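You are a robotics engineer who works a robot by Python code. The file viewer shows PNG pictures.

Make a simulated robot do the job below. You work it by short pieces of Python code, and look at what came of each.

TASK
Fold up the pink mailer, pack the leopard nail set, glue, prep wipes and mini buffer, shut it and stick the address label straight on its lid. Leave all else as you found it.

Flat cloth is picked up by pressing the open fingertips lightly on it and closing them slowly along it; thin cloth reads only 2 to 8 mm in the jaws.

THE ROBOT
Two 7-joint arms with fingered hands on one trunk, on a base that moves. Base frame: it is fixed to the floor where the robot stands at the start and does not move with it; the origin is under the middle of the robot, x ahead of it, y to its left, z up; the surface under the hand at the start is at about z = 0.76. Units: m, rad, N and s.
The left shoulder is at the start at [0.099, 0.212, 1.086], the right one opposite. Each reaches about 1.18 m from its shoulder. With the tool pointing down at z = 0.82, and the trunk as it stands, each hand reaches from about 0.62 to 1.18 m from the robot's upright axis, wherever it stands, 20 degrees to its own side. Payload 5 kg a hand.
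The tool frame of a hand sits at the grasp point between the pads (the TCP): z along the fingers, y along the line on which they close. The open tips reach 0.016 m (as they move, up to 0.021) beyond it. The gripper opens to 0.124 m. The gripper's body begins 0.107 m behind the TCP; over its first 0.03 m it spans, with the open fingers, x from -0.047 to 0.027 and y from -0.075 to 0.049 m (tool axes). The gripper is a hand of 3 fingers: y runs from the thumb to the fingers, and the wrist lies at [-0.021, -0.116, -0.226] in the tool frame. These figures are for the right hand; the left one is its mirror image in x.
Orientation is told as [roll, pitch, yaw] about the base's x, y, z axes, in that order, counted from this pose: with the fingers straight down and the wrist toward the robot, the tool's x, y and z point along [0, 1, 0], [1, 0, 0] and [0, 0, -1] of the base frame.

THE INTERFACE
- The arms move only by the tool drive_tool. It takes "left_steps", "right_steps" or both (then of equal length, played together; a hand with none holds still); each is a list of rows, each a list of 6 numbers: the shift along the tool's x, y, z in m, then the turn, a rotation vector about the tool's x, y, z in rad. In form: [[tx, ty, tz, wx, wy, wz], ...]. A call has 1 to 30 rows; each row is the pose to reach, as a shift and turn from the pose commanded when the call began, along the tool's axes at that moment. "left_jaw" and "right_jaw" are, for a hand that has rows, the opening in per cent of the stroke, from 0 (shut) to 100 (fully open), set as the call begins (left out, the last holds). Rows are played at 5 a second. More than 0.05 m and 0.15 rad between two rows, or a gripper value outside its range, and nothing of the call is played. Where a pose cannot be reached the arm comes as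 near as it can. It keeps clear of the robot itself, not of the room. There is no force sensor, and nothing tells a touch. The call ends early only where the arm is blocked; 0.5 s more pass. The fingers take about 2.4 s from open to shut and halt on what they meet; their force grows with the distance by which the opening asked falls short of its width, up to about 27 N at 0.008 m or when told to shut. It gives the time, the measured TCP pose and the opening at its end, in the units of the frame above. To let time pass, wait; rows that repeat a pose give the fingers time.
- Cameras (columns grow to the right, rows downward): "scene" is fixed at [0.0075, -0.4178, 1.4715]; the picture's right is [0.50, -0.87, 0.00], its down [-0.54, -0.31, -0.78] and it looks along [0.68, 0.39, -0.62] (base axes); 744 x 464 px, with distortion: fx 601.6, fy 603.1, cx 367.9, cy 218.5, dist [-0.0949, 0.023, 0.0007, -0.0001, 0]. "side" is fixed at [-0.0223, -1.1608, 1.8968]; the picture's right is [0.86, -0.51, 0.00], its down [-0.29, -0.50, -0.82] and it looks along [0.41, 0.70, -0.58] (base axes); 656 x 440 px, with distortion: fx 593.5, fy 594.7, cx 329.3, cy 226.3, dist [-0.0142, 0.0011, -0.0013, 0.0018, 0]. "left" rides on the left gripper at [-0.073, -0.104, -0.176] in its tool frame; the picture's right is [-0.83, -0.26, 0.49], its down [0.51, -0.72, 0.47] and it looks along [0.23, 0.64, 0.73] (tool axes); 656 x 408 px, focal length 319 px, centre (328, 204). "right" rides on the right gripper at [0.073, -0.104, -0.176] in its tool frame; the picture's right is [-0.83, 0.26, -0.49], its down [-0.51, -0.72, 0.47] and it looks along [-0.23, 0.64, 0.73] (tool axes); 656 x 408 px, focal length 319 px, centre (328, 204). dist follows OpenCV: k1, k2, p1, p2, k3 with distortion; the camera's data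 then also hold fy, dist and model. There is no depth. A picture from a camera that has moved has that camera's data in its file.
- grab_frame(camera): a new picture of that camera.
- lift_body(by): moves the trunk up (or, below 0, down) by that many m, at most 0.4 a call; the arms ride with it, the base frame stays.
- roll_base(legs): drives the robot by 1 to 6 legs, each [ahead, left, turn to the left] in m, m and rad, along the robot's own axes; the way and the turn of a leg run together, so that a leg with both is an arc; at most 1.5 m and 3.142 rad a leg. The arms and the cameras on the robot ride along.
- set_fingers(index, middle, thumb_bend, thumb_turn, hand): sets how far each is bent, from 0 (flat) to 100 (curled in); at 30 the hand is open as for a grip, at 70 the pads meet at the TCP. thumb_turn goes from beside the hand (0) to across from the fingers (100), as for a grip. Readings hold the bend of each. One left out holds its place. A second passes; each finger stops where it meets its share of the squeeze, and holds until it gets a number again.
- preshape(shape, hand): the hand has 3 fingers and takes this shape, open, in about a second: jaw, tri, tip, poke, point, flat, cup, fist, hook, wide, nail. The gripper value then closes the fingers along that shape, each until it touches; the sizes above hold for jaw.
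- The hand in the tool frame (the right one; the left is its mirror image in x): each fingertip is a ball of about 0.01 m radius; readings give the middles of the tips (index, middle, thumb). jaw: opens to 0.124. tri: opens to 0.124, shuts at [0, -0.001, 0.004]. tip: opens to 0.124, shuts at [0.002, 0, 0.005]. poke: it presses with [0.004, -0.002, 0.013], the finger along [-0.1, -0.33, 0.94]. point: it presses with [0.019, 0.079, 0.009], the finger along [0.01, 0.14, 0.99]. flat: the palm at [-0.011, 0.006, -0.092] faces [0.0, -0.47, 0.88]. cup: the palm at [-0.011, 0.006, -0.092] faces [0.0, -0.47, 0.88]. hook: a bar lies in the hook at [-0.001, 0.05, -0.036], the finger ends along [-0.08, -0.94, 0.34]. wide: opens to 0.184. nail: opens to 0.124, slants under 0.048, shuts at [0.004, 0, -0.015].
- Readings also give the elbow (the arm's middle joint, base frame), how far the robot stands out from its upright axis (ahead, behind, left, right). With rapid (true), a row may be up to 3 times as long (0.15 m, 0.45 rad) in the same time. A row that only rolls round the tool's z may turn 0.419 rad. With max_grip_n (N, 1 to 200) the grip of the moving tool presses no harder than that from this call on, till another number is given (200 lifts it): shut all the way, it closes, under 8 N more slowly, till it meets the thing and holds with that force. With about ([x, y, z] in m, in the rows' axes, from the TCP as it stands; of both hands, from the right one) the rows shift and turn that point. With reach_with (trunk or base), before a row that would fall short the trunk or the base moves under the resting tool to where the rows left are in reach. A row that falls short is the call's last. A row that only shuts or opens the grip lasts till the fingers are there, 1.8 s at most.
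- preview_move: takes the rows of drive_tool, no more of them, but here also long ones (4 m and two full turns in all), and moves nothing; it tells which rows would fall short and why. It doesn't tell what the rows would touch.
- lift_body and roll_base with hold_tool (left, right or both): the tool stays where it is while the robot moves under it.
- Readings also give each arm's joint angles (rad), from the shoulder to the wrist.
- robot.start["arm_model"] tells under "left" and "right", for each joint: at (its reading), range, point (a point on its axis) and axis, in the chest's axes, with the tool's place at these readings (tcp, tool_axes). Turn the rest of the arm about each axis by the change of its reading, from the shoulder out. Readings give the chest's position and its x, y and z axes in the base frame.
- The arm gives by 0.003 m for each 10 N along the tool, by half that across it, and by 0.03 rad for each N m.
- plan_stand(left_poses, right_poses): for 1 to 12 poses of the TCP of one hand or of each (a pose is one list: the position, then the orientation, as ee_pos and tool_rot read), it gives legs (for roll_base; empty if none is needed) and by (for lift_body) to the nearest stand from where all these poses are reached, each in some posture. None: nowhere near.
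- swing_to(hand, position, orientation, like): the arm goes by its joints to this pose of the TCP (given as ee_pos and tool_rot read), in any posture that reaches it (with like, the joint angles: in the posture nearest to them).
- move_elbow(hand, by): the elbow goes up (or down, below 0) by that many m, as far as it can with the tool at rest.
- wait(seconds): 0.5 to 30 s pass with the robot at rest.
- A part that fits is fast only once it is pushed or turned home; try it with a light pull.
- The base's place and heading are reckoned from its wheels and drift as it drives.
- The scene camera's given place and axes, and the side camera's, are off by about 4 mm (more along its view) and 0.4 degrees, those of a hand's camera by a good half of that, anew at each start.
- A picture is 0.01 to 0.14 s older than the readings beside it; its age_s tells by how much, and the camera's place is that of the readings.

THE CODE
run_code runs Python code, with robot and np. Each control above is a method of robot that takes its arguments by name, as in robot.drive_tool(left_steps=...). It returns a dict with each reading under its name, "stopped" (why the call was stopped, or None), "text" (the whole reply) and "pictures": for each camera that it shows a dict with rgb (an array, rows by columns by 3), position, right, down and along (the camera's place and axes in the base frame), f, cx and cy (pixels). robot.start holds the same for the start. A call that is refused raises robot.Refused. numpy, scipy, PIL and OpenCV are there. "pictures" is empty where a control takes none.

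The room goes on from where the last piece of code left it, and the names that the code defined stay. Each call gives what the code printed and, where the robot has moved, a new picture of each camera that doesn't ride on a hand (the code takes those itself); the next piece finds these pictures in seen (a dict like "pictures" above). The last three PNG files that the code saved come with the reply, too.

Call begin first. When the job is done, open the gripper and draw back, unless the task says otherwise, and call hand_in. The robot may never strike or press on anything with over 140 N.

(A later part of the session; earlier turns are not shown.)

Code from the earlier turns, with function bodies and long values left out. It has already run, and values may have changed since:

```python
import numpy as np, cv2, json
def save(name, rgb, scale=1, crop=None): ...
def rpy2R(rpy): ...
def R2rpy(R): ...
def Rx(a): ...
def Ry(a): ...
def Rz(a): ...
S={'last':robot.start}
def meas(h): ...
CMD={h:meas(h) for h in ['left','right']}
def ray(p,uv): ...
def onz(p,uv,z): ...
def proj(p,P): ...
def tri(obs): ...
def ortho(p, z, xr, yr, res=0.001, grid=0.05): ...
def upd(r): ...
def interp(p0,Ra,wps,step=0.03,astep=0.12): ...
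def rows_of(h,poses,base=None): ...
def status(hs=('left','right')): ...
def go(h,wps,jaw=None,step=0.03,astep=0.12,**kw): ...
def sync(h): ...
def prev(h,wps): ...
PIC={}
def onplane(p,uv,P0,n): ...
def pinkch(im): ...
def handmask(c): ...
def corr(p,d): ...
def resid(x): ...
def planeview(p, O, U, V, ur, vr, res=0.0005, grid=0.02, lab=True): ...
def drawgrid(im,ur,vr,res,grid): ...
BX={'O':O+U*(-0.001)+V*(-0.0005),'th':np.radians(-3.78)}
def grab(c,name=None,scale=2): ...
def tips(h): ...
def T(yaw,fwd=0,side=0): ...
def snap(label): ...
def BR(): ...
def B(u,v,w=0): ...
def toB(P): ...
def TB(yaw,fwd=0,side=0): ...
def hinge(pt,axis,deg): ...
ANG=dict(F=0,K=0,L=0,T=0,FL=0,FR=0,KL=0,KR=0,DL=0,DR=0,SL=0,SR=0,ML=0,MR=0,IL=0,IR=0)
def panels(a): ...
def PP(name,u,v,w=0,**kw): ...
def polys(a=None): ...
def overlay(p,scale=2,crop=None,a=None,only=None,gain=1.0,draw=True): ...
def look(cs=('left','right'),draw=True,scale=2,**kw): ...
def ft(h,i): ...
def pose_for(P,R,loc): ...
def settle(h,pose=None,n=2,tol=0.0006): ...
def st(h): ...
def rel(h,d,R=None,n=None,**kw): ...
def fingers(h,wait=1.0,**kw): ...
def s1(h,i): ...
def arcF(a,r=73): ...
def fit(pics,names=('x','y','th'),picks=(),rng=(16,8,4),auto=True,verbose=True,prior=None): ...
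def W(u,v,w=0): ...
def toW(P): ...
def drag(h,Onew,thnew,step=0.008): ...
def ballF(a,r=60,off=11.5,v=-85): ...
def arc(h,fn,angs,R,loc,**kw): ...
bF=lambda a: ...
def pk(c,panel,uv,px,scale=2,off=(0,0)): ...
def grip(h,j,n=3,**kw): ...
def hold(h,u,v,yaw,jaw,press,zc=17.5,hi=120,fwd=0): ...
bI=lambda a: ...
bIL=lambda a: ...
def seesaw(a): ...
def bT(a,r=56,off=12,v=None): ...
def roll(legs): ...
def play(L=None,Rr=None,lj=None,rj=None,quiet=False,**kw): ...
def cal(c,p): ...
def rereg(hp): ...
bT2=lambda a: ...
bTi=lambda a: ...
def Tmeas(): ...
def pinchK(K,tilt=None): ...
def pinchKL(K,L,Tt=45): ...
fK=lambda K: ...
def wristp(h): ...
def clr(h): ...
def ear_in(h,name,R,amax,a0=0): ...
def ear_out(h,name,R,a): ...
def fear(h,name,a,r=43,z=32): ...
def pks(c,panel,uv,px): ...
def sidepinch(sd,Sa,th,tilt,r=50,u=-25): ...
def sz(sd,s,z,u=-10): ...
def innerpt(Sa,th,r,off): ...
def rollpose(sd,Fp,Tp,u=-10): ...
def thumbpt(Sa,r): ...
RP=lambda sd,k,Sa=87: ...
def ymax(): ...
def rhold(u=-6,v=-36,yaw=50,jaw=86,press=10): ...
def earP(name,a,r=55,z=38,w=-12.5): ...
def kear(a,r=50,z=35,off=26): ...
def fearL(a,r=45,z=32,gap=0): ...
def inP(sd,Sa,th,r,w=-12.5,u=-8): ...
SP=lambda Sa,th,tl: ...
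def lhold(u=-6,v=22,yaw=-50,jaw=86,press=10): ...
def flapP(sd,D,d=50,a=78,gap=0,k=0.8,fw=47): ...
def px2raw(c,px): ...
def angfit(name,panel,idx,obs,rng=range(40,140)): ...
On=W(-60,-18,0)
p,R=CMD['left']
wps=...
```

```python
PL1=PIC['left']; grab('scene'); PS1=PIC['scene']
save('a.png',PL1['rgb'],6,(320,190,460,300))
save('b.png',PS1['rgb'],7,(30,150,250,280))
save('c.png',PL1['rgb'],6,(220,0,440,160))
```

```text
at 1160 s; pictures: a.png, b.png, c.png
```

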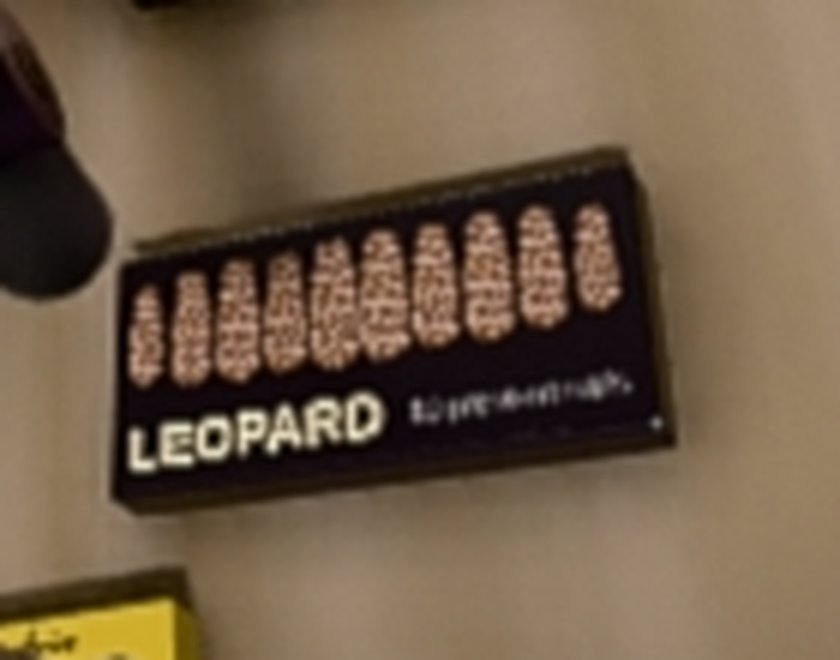

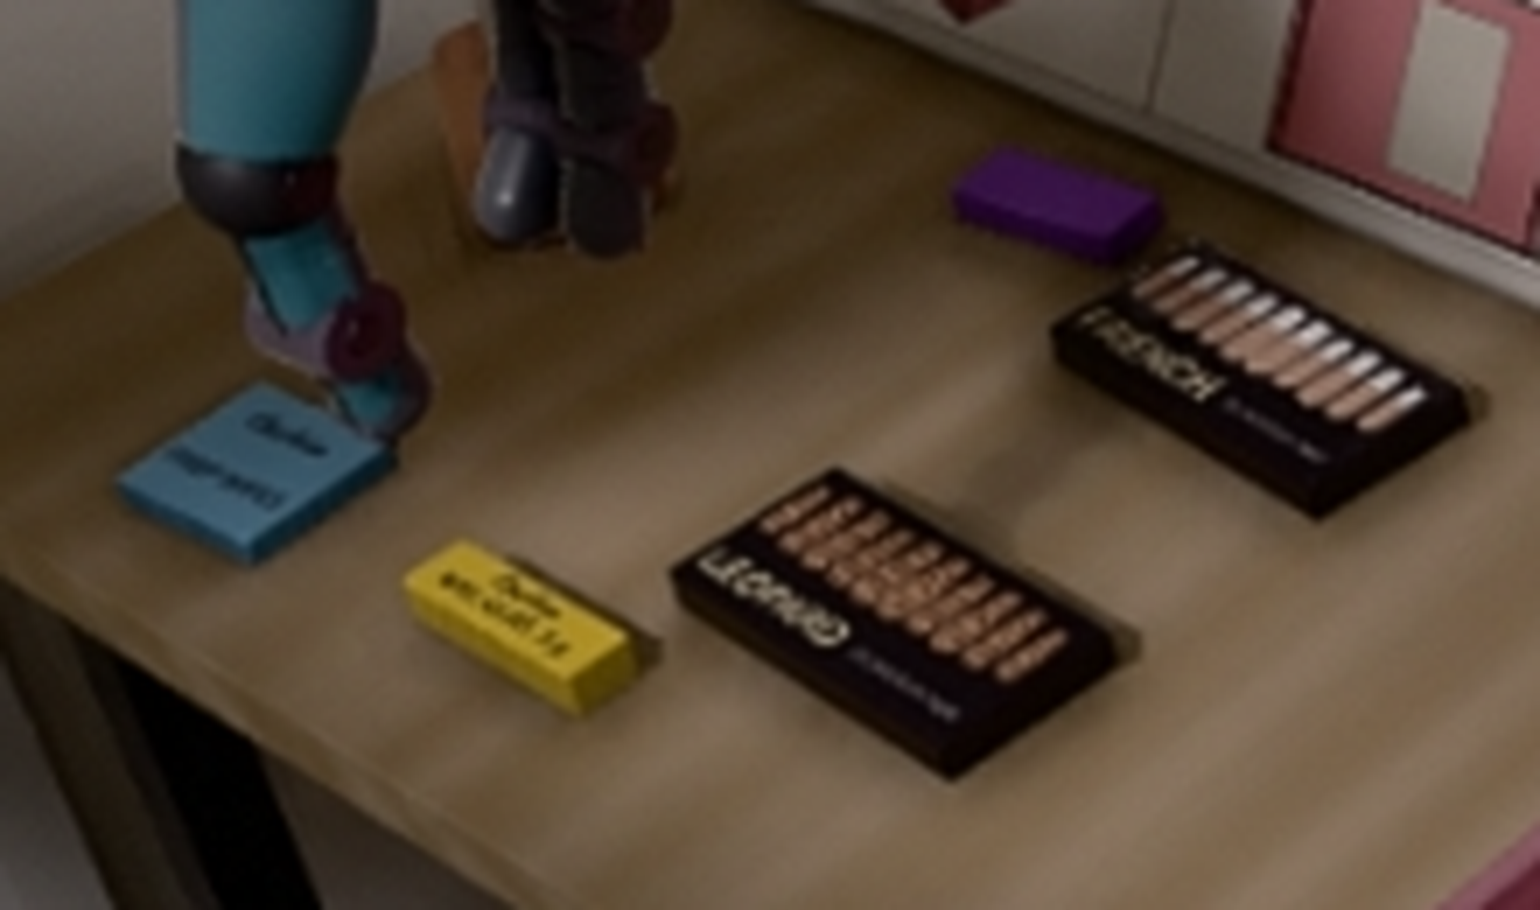

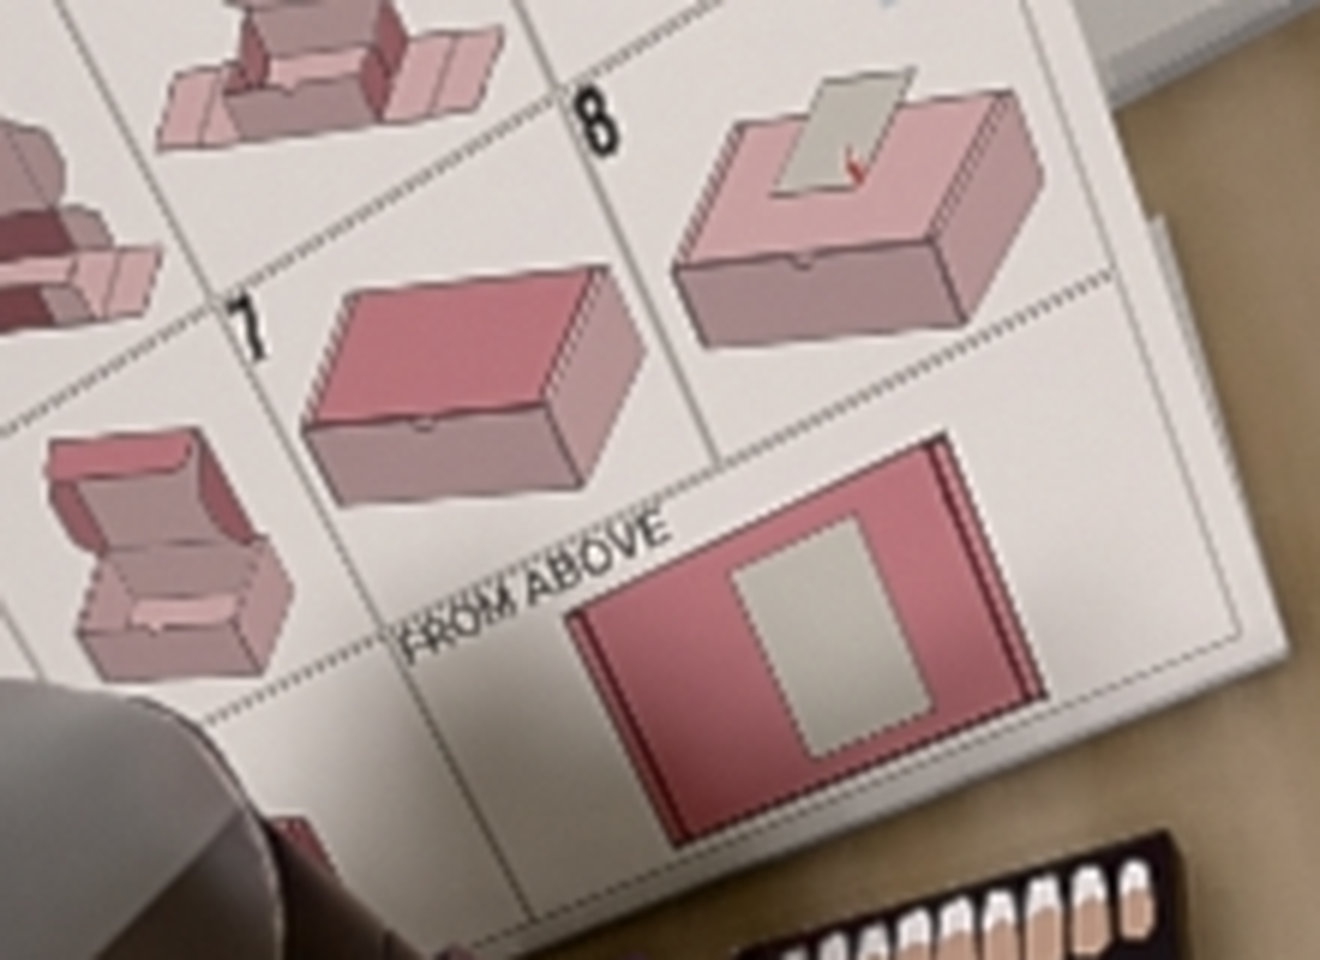

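```python
import cv2
from scipy.optimize import least_squares
Hm=cv2.getPerspectiveTransform(np.float32([(566,620),(947,432),(1047,697),(677,850)]),np.float32([(-117,75),(117,75),(117,-75),(-117,-75)]))
print(cv2.perspectiveTransform(np.float32([[(728,572),(855,513),(935,708),(812,760)]]),Hm).round(1))
ZT=0.7586
def cr(px,sc,off): return (np.array(px,float)+0.5)/sc-0.5+np.array(off,float)
def cub(x):
    cx,cy,th,a,b,h=x
    c,s=np.cos(np.radians(th)),np.sin(np.radians(th))
    out={}
    for nu,su in (('f',-1),('b',1)):
        for nv,sv in (('r',-1),('l',1)):
            for nw,sw in (('0',0),('1',1)):
                out[nu+nv+nw]=np.array([cx+c*su*a/2-s*sv*b/2,cy+s*su*a/2+c*sv*b/2,ZT*1000+sw*h])/1000
    return out
def cubfit(obs,x0):
    def f(x):
        C=cub(x); return np.concatenate([np.ravel(proj(p,C[k]))[:2]-uv for p,k,uv in obs])
    r=least_squares(f,x0); print(np.round(r.x,1),'res',np.round(r.fun,1)); return r.x
sa=lambda k,px:(PL1,k,cr(px,6,(320,190)))
sb=lambda k,px:(PS1,k,cr(px,7,(30,150)))
IT={}
IT['leo']=cubfit([sa('bl1',(120,262)),sa('br1',(630,163)),sa('fl1',(110,495)),sa('fr0',(678,447)),sa('fl0',(135,515))],[535,335,0,60,125,15])
cubfit([sb('bl1',(835,465)),sb('fl1',(668,572)),sb('fr0',(950,780)),sb('br1',(1112,642)),sb('fl0',(678,600)),sb('br0',(1118,668))],[535,335,0,60,125,15])
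IT['glue']=cubfit([sb('bl1',(462,538)),sb('fl1',(402,577)),sb('fr1',(570,682)),sb('br1',(631,637)),sb('fr0',(578,716)),sb('fl0',(412,610)),sb('br0',(638,672))],[487,420,0,20,70,15])
IT['wipes']=cubfit([sb('bl1',(260,381)),sb('fl1',(116,483)),sb('fr1',(247,545)),sb('br1',(393,445)),sb('fr0',(251,566)),sb('fl0',(121,500))],[490,540,0,60,60,8])
IT['buf']=cubfit([sb('bl1',(1005,147)),sb('fl1',(950,192)),sb('fr1',(1108,235)),sb('br1',(1163,197)),sb('fr0',(1110,266)),sb('fl0',(955,220))],[700,435,0,25,60,12])
IT['french']=cubfit([sb('bl1',(1200,240)),sb('fl1',(1050,328)),sb('br1',(1466,395)),sb('fr0',(1317,520)),sb('fl0',(1055,358)),sb('br0',(1470,420))],[665,320,0,60,125,15])
```

```text
[[[-18.7  59.7]
  [ 57.9  58.5]
  [ 58.4 -56.3]
  [-18.  -56.3]]]
[530.3 329.9  -6.8  54.5 114.7  12.2] res [-0.1 -0.1  0.1  0.  -0.1  0.2 -0.1 -0.   0.2 -0.2]
[529.2 330.   -7.   54.  116.1   9.5] res [ 0.1  0.5  0.  -0.2  0.   0.2 -0.1 -0.3 -0.1 -0.2  0.1 -0. ]
[476.7 412.9  -4.2  19.5  71.9  11.2] res [ 0.   0.  -0.2  0.  -0.4 -0.2 -0.2  0.3  0.2 -0.3  0.1  0.   0.4  0.1]
[484.4 531.8   0.9  50.3  56.2   6.6] res [ 0.2  0.4 -0.3 -0.2 -0.2  0.1 -0.  -0.1  0.3 -0.2  0.1  0. ]
[688.8 425.    5.4  25.2  58.3   9.6] res [-0.   0.  -0.1 -0.1 -0.2  0.6 -0.3 -0.5  0.4  0.1  0.2 -0.2]
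[656.6 317.6  -8.7  54.2 114.8   9.8] res [ 0.1  0.1 -0.2  0.1 -0.1 -0.2  0.1 -0.1  0.  -0.2  0.   0.3]
at 1160 s; pictures: none, as the robot has not moved
```

```python
IT['leo']=np.array([530.2,330,-6.9,54.5,115,12])
def itpose(k,z,dyaw=0,du=0,dv=0):
    x=IT[k]; th=np.radians(x[2])
    return (np.array([(x[0]+du*np.cos(th)-dv*np.sin(th))/1000,(x[1]+du*np.sin(th)+dv*np.cos(th))/1000,ZT+z/1000]),T(x[2]+dyaw))
from PIL import Image, ImageDraw
def drawit(c,keys=None,scale=2,crop=None,name=None):
    grab(c); p=PIC[c]
    im=Image.fromarray(np.asarray(p['rgb']).astype(np.uint8))
    if crop is None: crop=(0,0,im.size[0],im.size[1])
    im=im.crop(crop).resize((int((crop[2]-crop[0])*scale),int((crop[3]-crop[1])*scale)),Image.BICUBIC)
    d=ImageDraw.Draw(im)
    for k in (keys or IT):
        C=cub(IT[k])
        q=lambda n: tuple((np.ravel(proj(p,C[n]))[:2]-np.array(crop[:2])+0.5)*scale-0.5)
        for a,b in (('fl1','fr1'),('fr1','br1'),('br1','bl1'),('bl1','fl1'),('fl0','fr0'),('fr0','br0'),('fl0','fl1'),('fr0','fr1'),('br0','br1')):
            d.line([q(a),q(b)],fill=(0,255,0),width=1)
    im.save(name or 'it_%s.png'%c)
    return p
wps=[itpose('leo',110),itpose('leo',60)]
print(prev('left',wps+[itpose('leo',17)]))
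go('left',wps[0],jaw=62); print(ymax())
if ymax()<0.62:
    go('left',wps[1]); settle('left'); print(ymax())
PL2=drawit('left')
```

```text
every row is in reach
left fingertips at the last pose, as now bent (base frame): [[0.565, 0.317, 0.772], [0.569, 0.34, 0.772], [0.498, 0.335, 0.773]]
left pos [0.5328 0.3292 0.8689] rpy [ 0.   0.1 -7.4] err mm [ 2.6 -0.8  0.3] ang [ 0.   0.1 -0.5] gap 0.0785 q [0.88, 1.306, -0.485, 1.747, 1.197, -0.908, 0.202]
0.54
left pos [0.5332 0.3295 0.8185] rpy [-0.1 -0.1 -7.3] err mm [ 3.  -0.5 -0.1] ang [-0.1 -0.1 -0.4] gap 0.0783 q [0.834, 1.264, -0.506, 1.707, 1.147, -0.841, 0.199]
0.534
at 1164 s; pictures: scene, side, left.png, it_left.png
```

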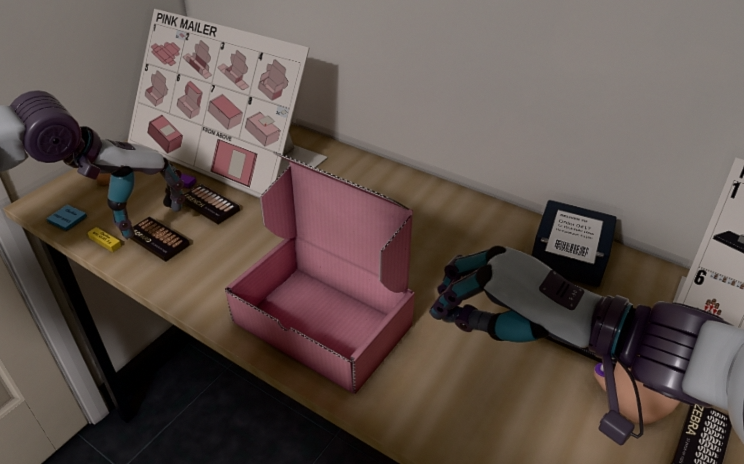

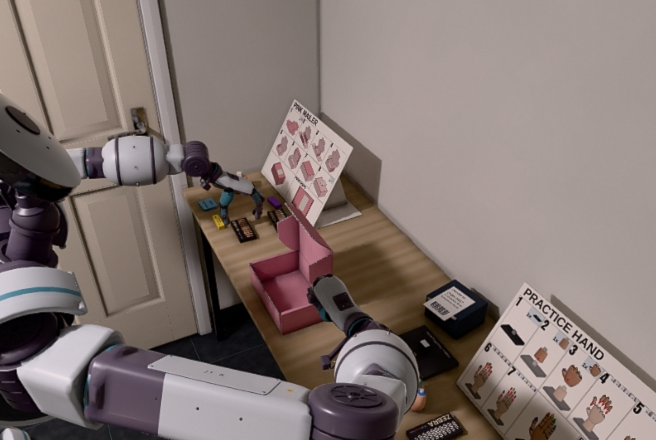

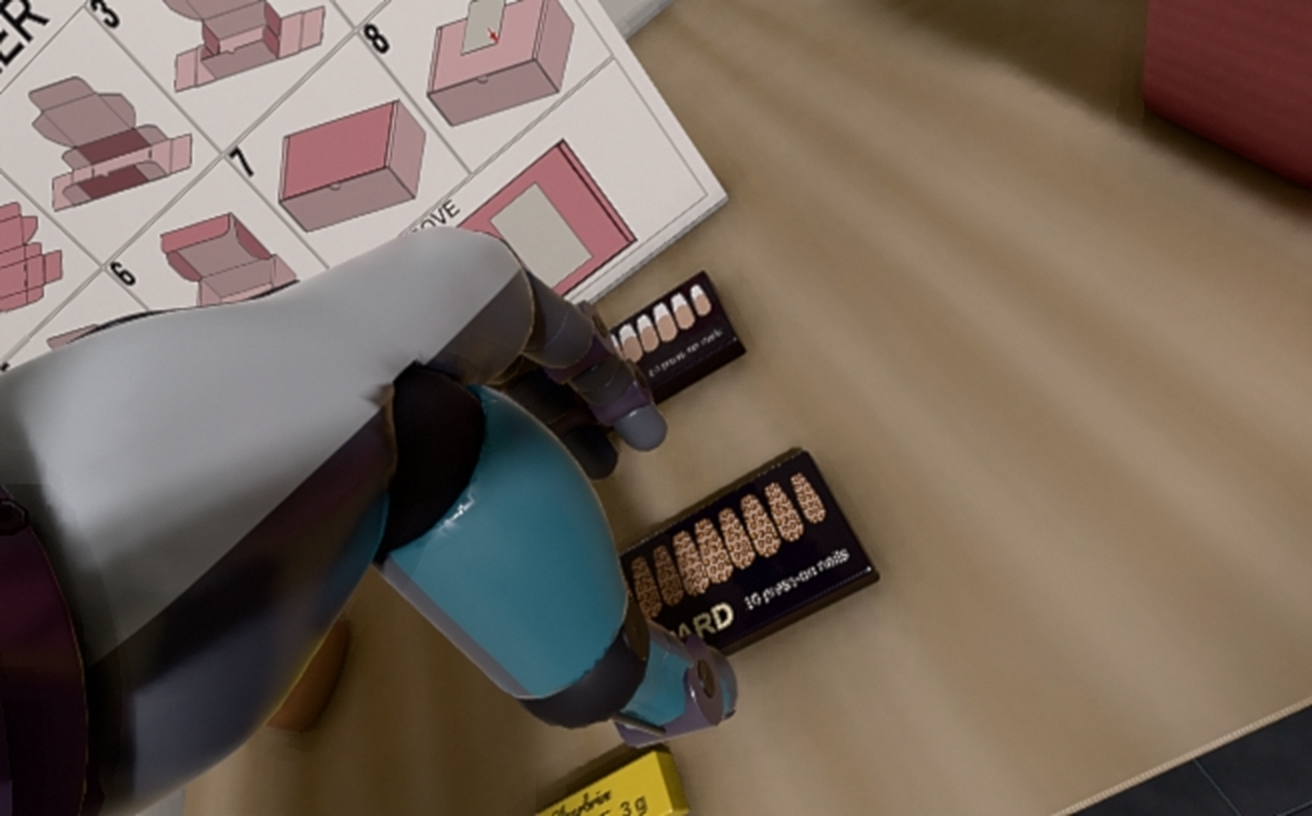

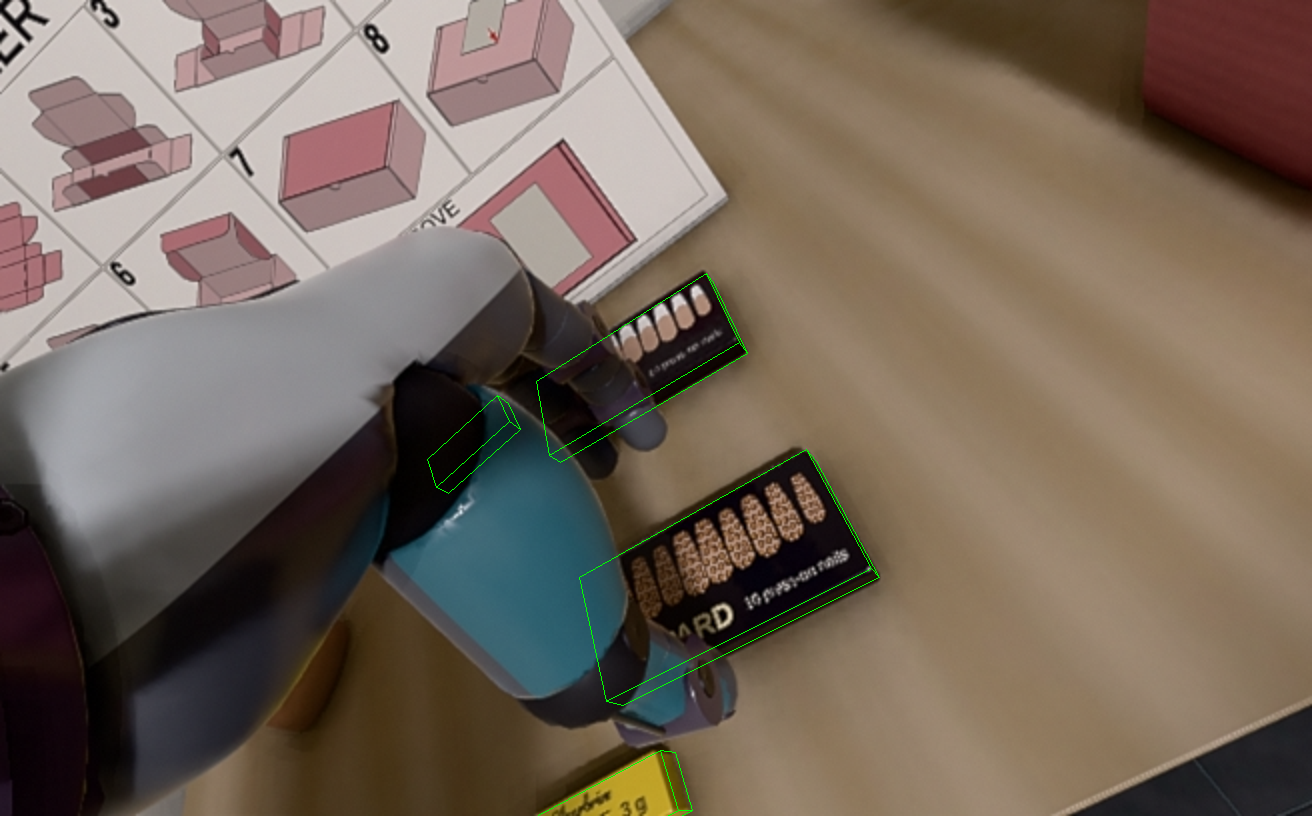

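```python
go('left',[itpose('leo',30),itpose('leo',17)],step=0.012); settle('left'); st('left')
grip('left',0,n=4,max_grip_n=8)
st('left')
rel('left',(0,0,30),step=0.008)
st('left')
look(['left'],draw=False)
```

```text
left pos [0.53   0.3322 0.7769] rpy [ 0.1  0.3 -6.9] err mm [-0.2  2.2  1.3] ang [0.1 0.3 0. ] gap 0.0783 q [0.803, 1.227, -0.524, 1.669, 1.108, -0.801, 0.192]
left tcpB [ -8.4 371.6  14.2] err [-1.9  0.7 -0.6] ang [-0.4 -0.2 -0. ] tipsB [[38.8, 360.1, 9.2], [39.7, 385.5, 9.3], [-54.7, 373.9, 9.7]] loc [[-9.2, 47.6, 5.2], [16.2, 47.3, 5.0], [0.1, -46.4, 4.3]]
left gap 0.0521 loc [[-8.9, 35.9, 4.5], [15.0, 36.8, 4.6], [0.5, -36.3, 3.1]]
left tcpB [ -8.1 371.8  14.6] err [-1.6  0.8 -0.2] ang [-0.4 -0.1 -0. ] tipsB [[27.4, 361.1, 10.2], [29.4, 384.9, 10.0], [-44.3, 374.0, 11.4]] loc [[-8.9, 35.9, 4.5], [15.0, 36.8, 4.6], [0.5, -36.3, 3.1]]
left tcpB [ -9.4 373.   43.7] err [-2.9  2.  -1.1] ang [-0.2 -0.1  0. ] tipsB [[26.1, 362.4, 39.3], [28.1, 386.2, 39.1], [-45.3, 374.9, 39.3]] loc [[-8.9, 35.9, 4.5], [15.0, 36.8, 4.6], [0.3, -36.0, 4.3]]
at 1169 s; pictures: scene, side, v_left.png
```

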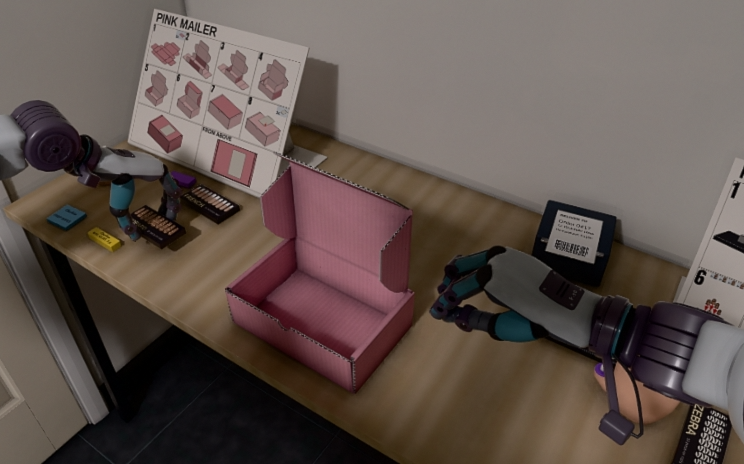

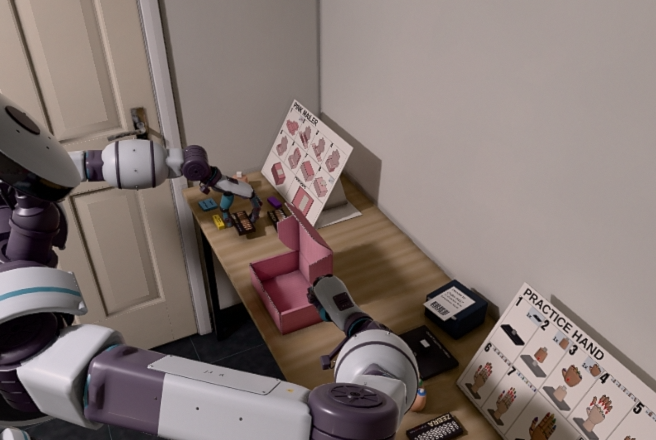

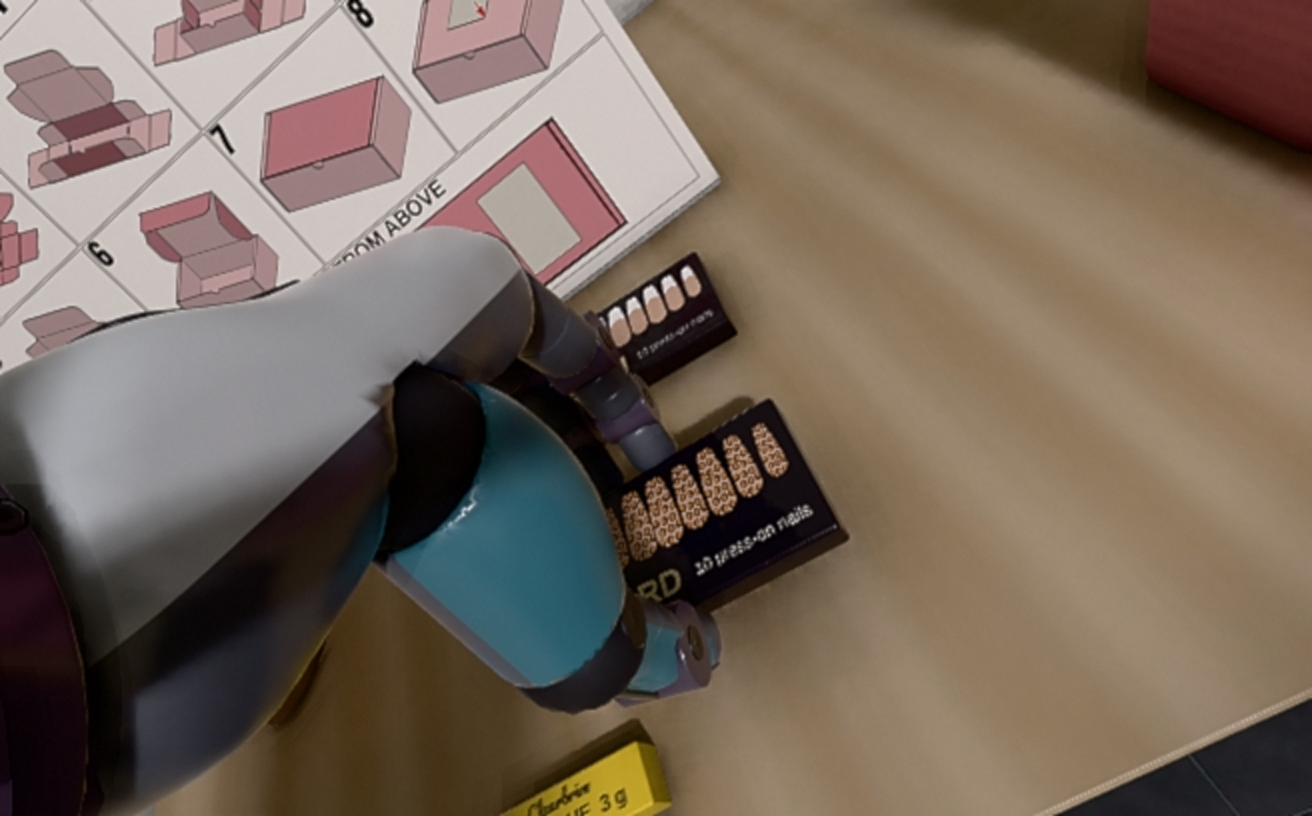

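```python
R0=TB(0)
wps=[(B(-20,360,110),R0),(B(-70,260,112),R0),(B(-70,30,112),R0),(B(-28,28,108),R0)]
wps2=[(B(-12,28,75),R0),(B(-3,28,45),R0)]
print(prev('left',wps+wps2+[(B(-2,28,19),R0)]))
go('left',wps,step=0.03); print(ymax()); st('left')
go('left',wps2,step=0.015); st('left')
look(['scene','side','left'])
```

```text
every row is in reach
left fingertips at the last pose, as now bent (base frame): [[0.544, -0.022, 0.775], [0.546, 0.001, 0.775], [0.473, -0.008, 0.776]]
left pos [ 0.4817 -0.0066  0.8698] rpy [-0.3  0.4 -4.2] err mm [-2.1  3.9  1. ] ang [-0.3  0.4 -4.2] gap 0.051 q [1.033, 0.871, -0.682, 2.197, 0.6, -1.464, 0.831]
0.444
left tcpB [-30.4  31.7 109. ] err [-2.4  3.7  1. ] ang [-0.3  0.4 -4.2] tipsB [[4.8, 20.2, 104.3], [6.0, 43.5, 103.8], [-66.3, 34.6, 104.9]] loc [[-8.9, 35.9, 4.5], [14.4, 35.4, 4.9], [0.3, -36.0, 4.3]]
left pos [ 0.5055 -0.0124  0.8059] rpy [-0.3  0.3 -4.1] err mm [-3.2 -0.1  0.1] ang [-0.3  0.3 -4.1] gap 0.051 q [0.984, 0.82, -0.723, 2.082, 0.511, -1.356, 0.803]
left tcpB [-6.2 27.7 45.1] err [-3.2 -0.3  0.1] ang [-0.3  0.3 -4.1] tipsB [[29.0, 16.2, 40.5], [30.1, 39.5, 40.0], [-42.1, 30.5, 41.0]] loc [[-8.9, 35.9, 4.5], [14.4, 35.4, 4.9], [0.3, -36.0, 4.3]]
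at 1174 s; pictures: scene, side, v_scene.png, v_side.png, v_left.png
```

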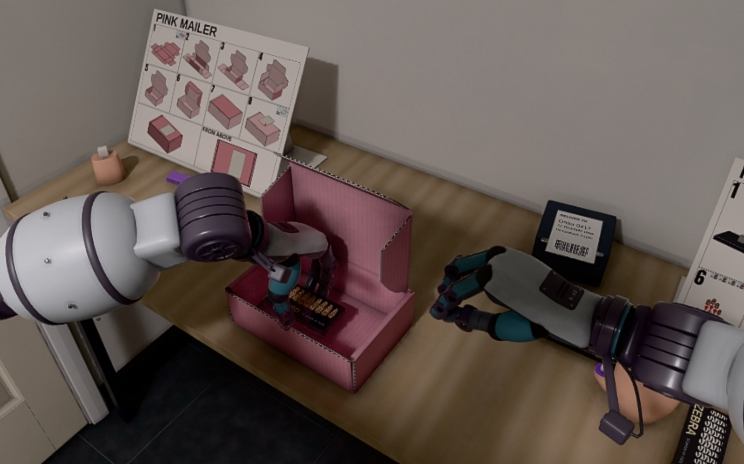

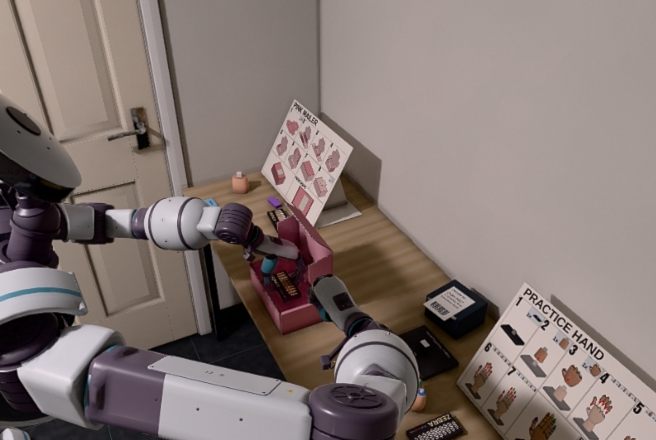

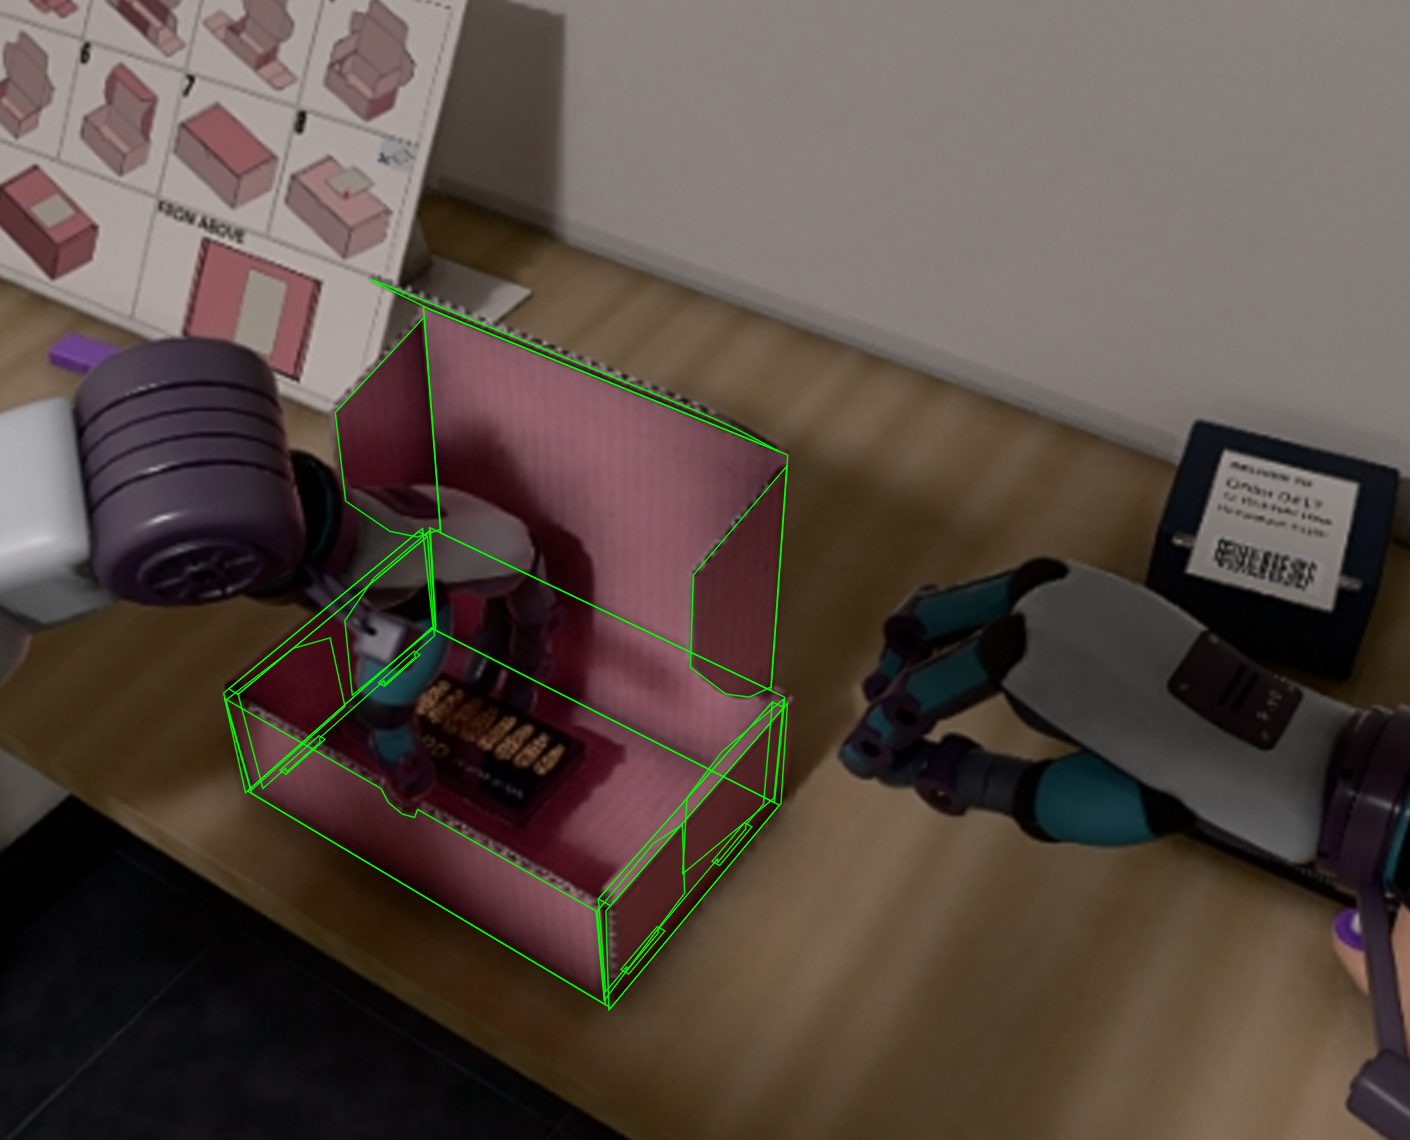

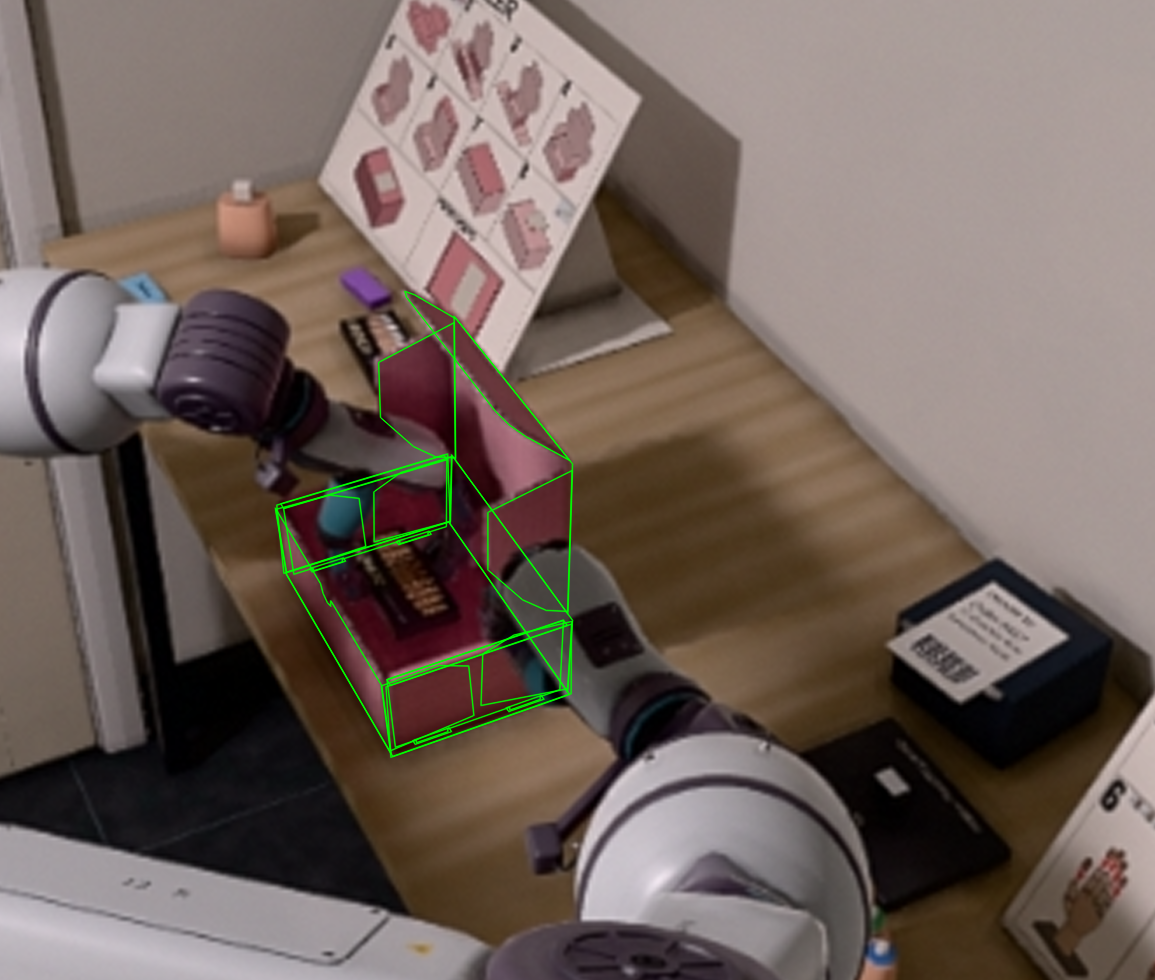

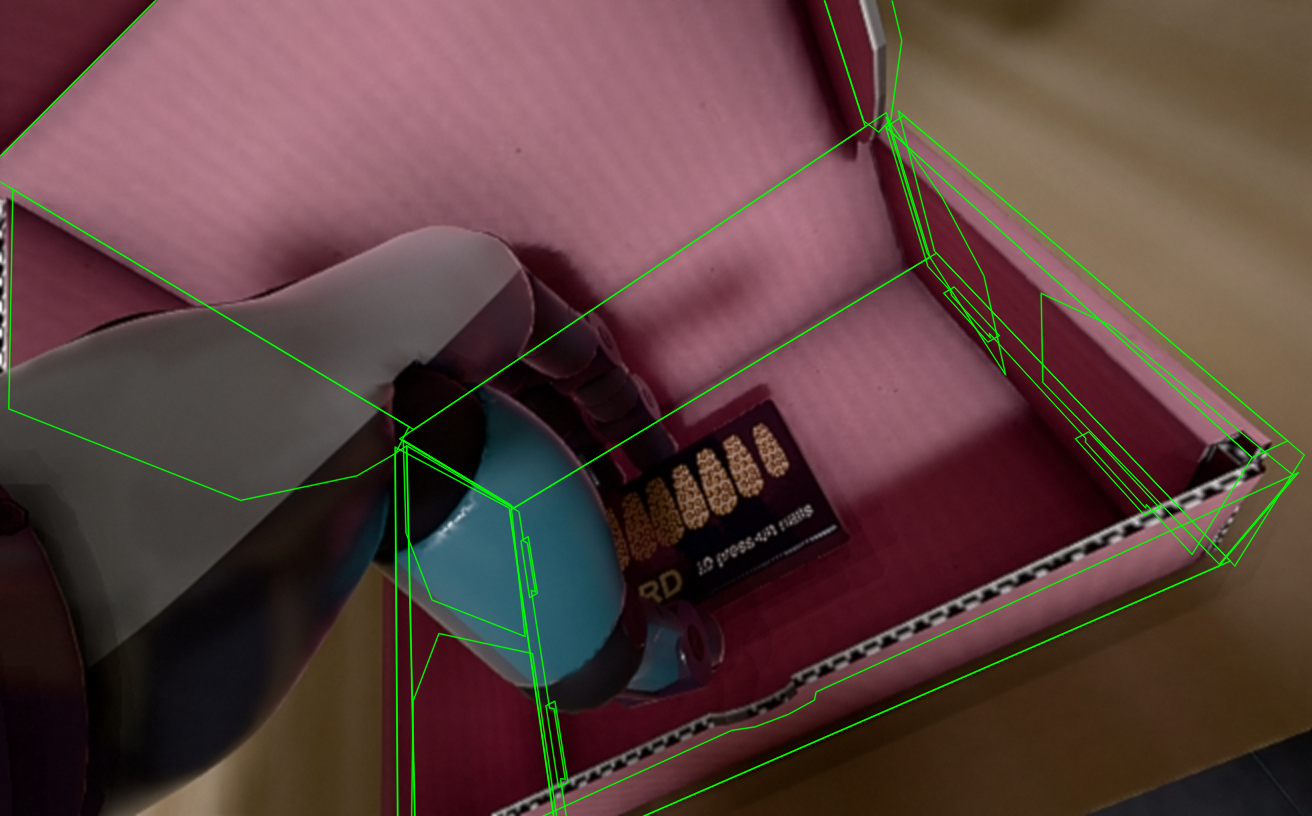

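```python
R0=np.array([[0,1,0],[1,0,0],[0,0,-1.]])
st('left')
RB=TB(0)
go('left',[(B(0,30,28),RB),(B(0,30,18.5),RB)],step=0.008); settle('left'); st('left')
grip('left',52,n=2)
st('left')
look(['left'],draw=False)
```

```text
left tcpB [-6.2 27.7 45.1] err [-3.2 -0.3  0.1] ang [-0.3  0.3  0.1] tipsB [[29.7, 18.8, 40.5], [29.1, 42.1, 40.0], [-42.2, 27.9, 41.0]] loc [[-8.9, 35.9, 4.5], [14.4, 35.4, 4.9], [0.3, -36.0, 4.3]]
left pos [ 0.5103 -0.0098  0.7798] rpy [-0.3  0.2 -4.2] err mm [-1.6  0.7  0.5] ang [-0.3  0.2 -0.1] gap 0.051 q [0.963, 0.817, -0.745, 2.044, 0.485, -1.3, 0.803]
left tcpB [ 0.5 30.5 19.2] err [0.5 0.5 0.7] ang [ 0.  -0.2 -0.1] tipsB [[36.4, 21.5, 14.8], [35.9, 44.8, 14.4], [-35.5, 30.8, 14.8]] loc [[-8.9, 35.9, 4.5], [14.4, 35.4, 4.9], [0.3, -36.0, 4.3]]
left gap 0.063 loc [[-9.2, 42.8, 5.3], [16.3, 42.4, 5.0], [-0.5, -43.0, 4.5]]
left tcpB [ 0.4 30.7 19.2] err [0.4 0.7 0.7] ang [ 0.  -0.2 -0.1] tipsB [[43.2, 21.4, 14.0], [42.8, 46.9, 14.3], [-42.6, 30.2, 14.6]] loc [[-9.2, 42.8, 5.3], [16.3, 42.4, 5.0], [-0.5, -43.0, 4.5]]
at 1178 s; pictures: scene, side, v_left.png
```

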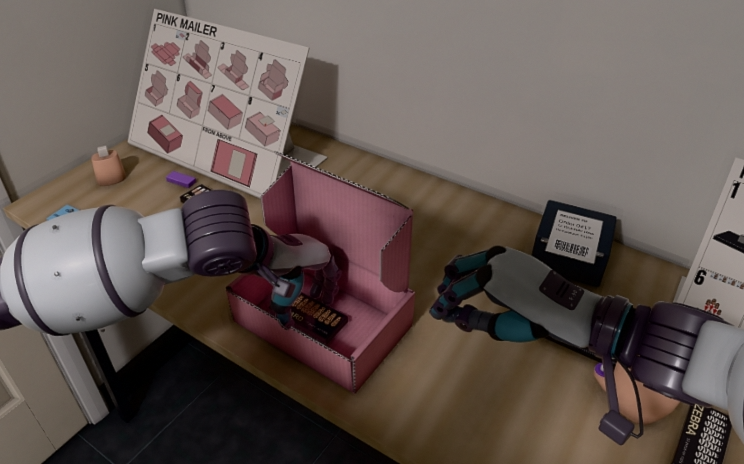

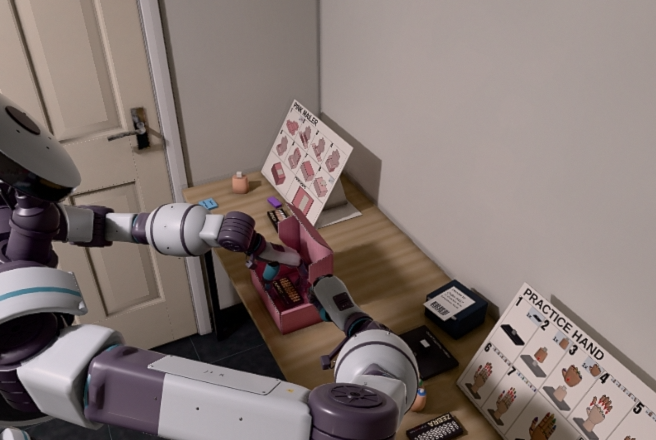

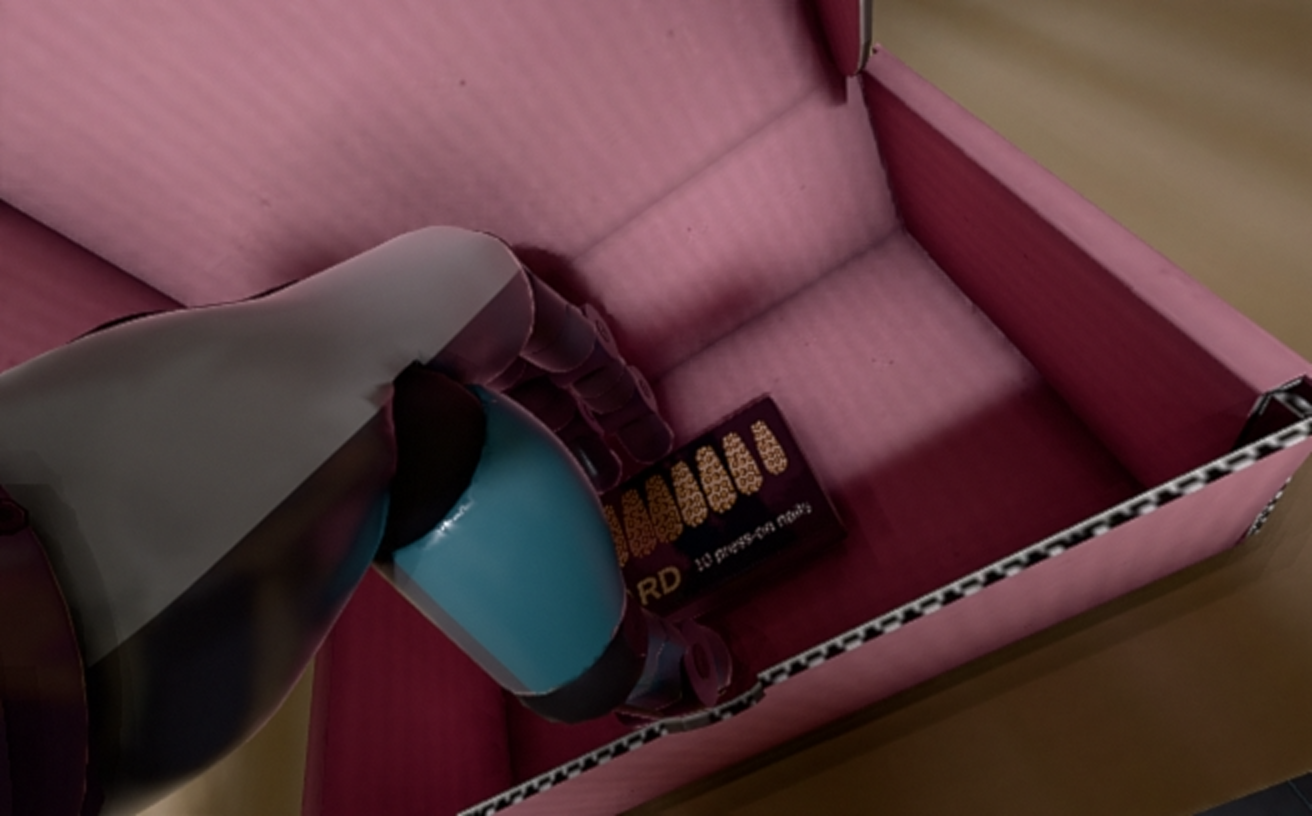

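```python
def leave(v):
    go('left',[(B(-1,v,50),RB),(B(-12,v,80),RB),(B(-30,v,110),RB),(B(-70,v,115),RB)],step=0.02)
leave(30)
grab('left'); PLb=PIC['left']; grab('scene'); grab('side')
ANG['F']=89
fit([PLb,PIC['scene'],PIC['side']],names=('x','y','th','L','F'))
RB=TB(0)
look(['left'])
wps=[(B(-70,260,115),RB),itpose('glue',100,dyaw=0)]
print(prev('left',wps+[itpose('glue',17)]))
go('left',wps[0],jaw=36); print(ymax())
go('left',wps[1]); print(ymax())
if ymax()<0.63:
    go('left',itpose('glue',55)); settle('left'); print(ymax())
PL3=drawit('left')
```

```text
left pos [ 0.4425 -0.007   0.8757] rpy [ 0.1  0.1 -4.1] err mm [ 0.5 -1.6 -0.1] ang [0.1 0.1 0.1] gap 0.0636 q [0.988, 0.915, -0.668, 2.3, 0.588, -1.496, 0.88]
fit {'x': 513.5, 'y': -38.4, 'th': -4.3, 'L': 2.3, 'F': 86.0} n {'base': 100, 'F': 88, 'T': 42, 'DL': 10, 'SR': 57, 'MR': 18, 'K': 10, 'L': 46, 'FL': 16, 'KL': 3, 'SL': 25, 'ML': 24, 'IL': 15, 'KR': 6, 'DR': 25, 'FR': 9, 'IR': 14} med 0.74 picks []
every row is in reach
left fingertips at the last pose, as now bent (base frame): [[0.516, 0.4, 0.77], [0.518, 0.425, 0.77], [0.432, 0.415, 0.771]]
left pos [0.4614 0.2247 0.8772] rpy [-0.   0.1 -4.1] err mm [-1.9 -1.4  1.4] ang [0.  0.1 0.2] gap 0.0455 q [0.742, 1.382, -0.45, 2.086, 0.955, -0.958, 0.639]
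0.555
left pos [0.4762 0.4126 0.8578] rpy [ 0.1  0.2 -4.2] err mm [-0.5 -0.3 -0.8] ang [ 0.1  0.2 -0. ] gap 0.0455 q [0.642, 1.541, -0.452, 1.724, 1.401, -0.651, 0.15]
0.564
left pos [0.4774 0.4122 0.8126] rpy [ 0.   0.2 -4.1] err mm [ 0.7 -0.7 -1. ] ang [0.  0.2 0.1] gap 0.0455 q [0.63, 1.468, -0.466, 1.686, 1.333, -0.634, 0.147]
0.563
at 1186 s; pictures: scene, side, v_left.png, left.png, it_left.png
```

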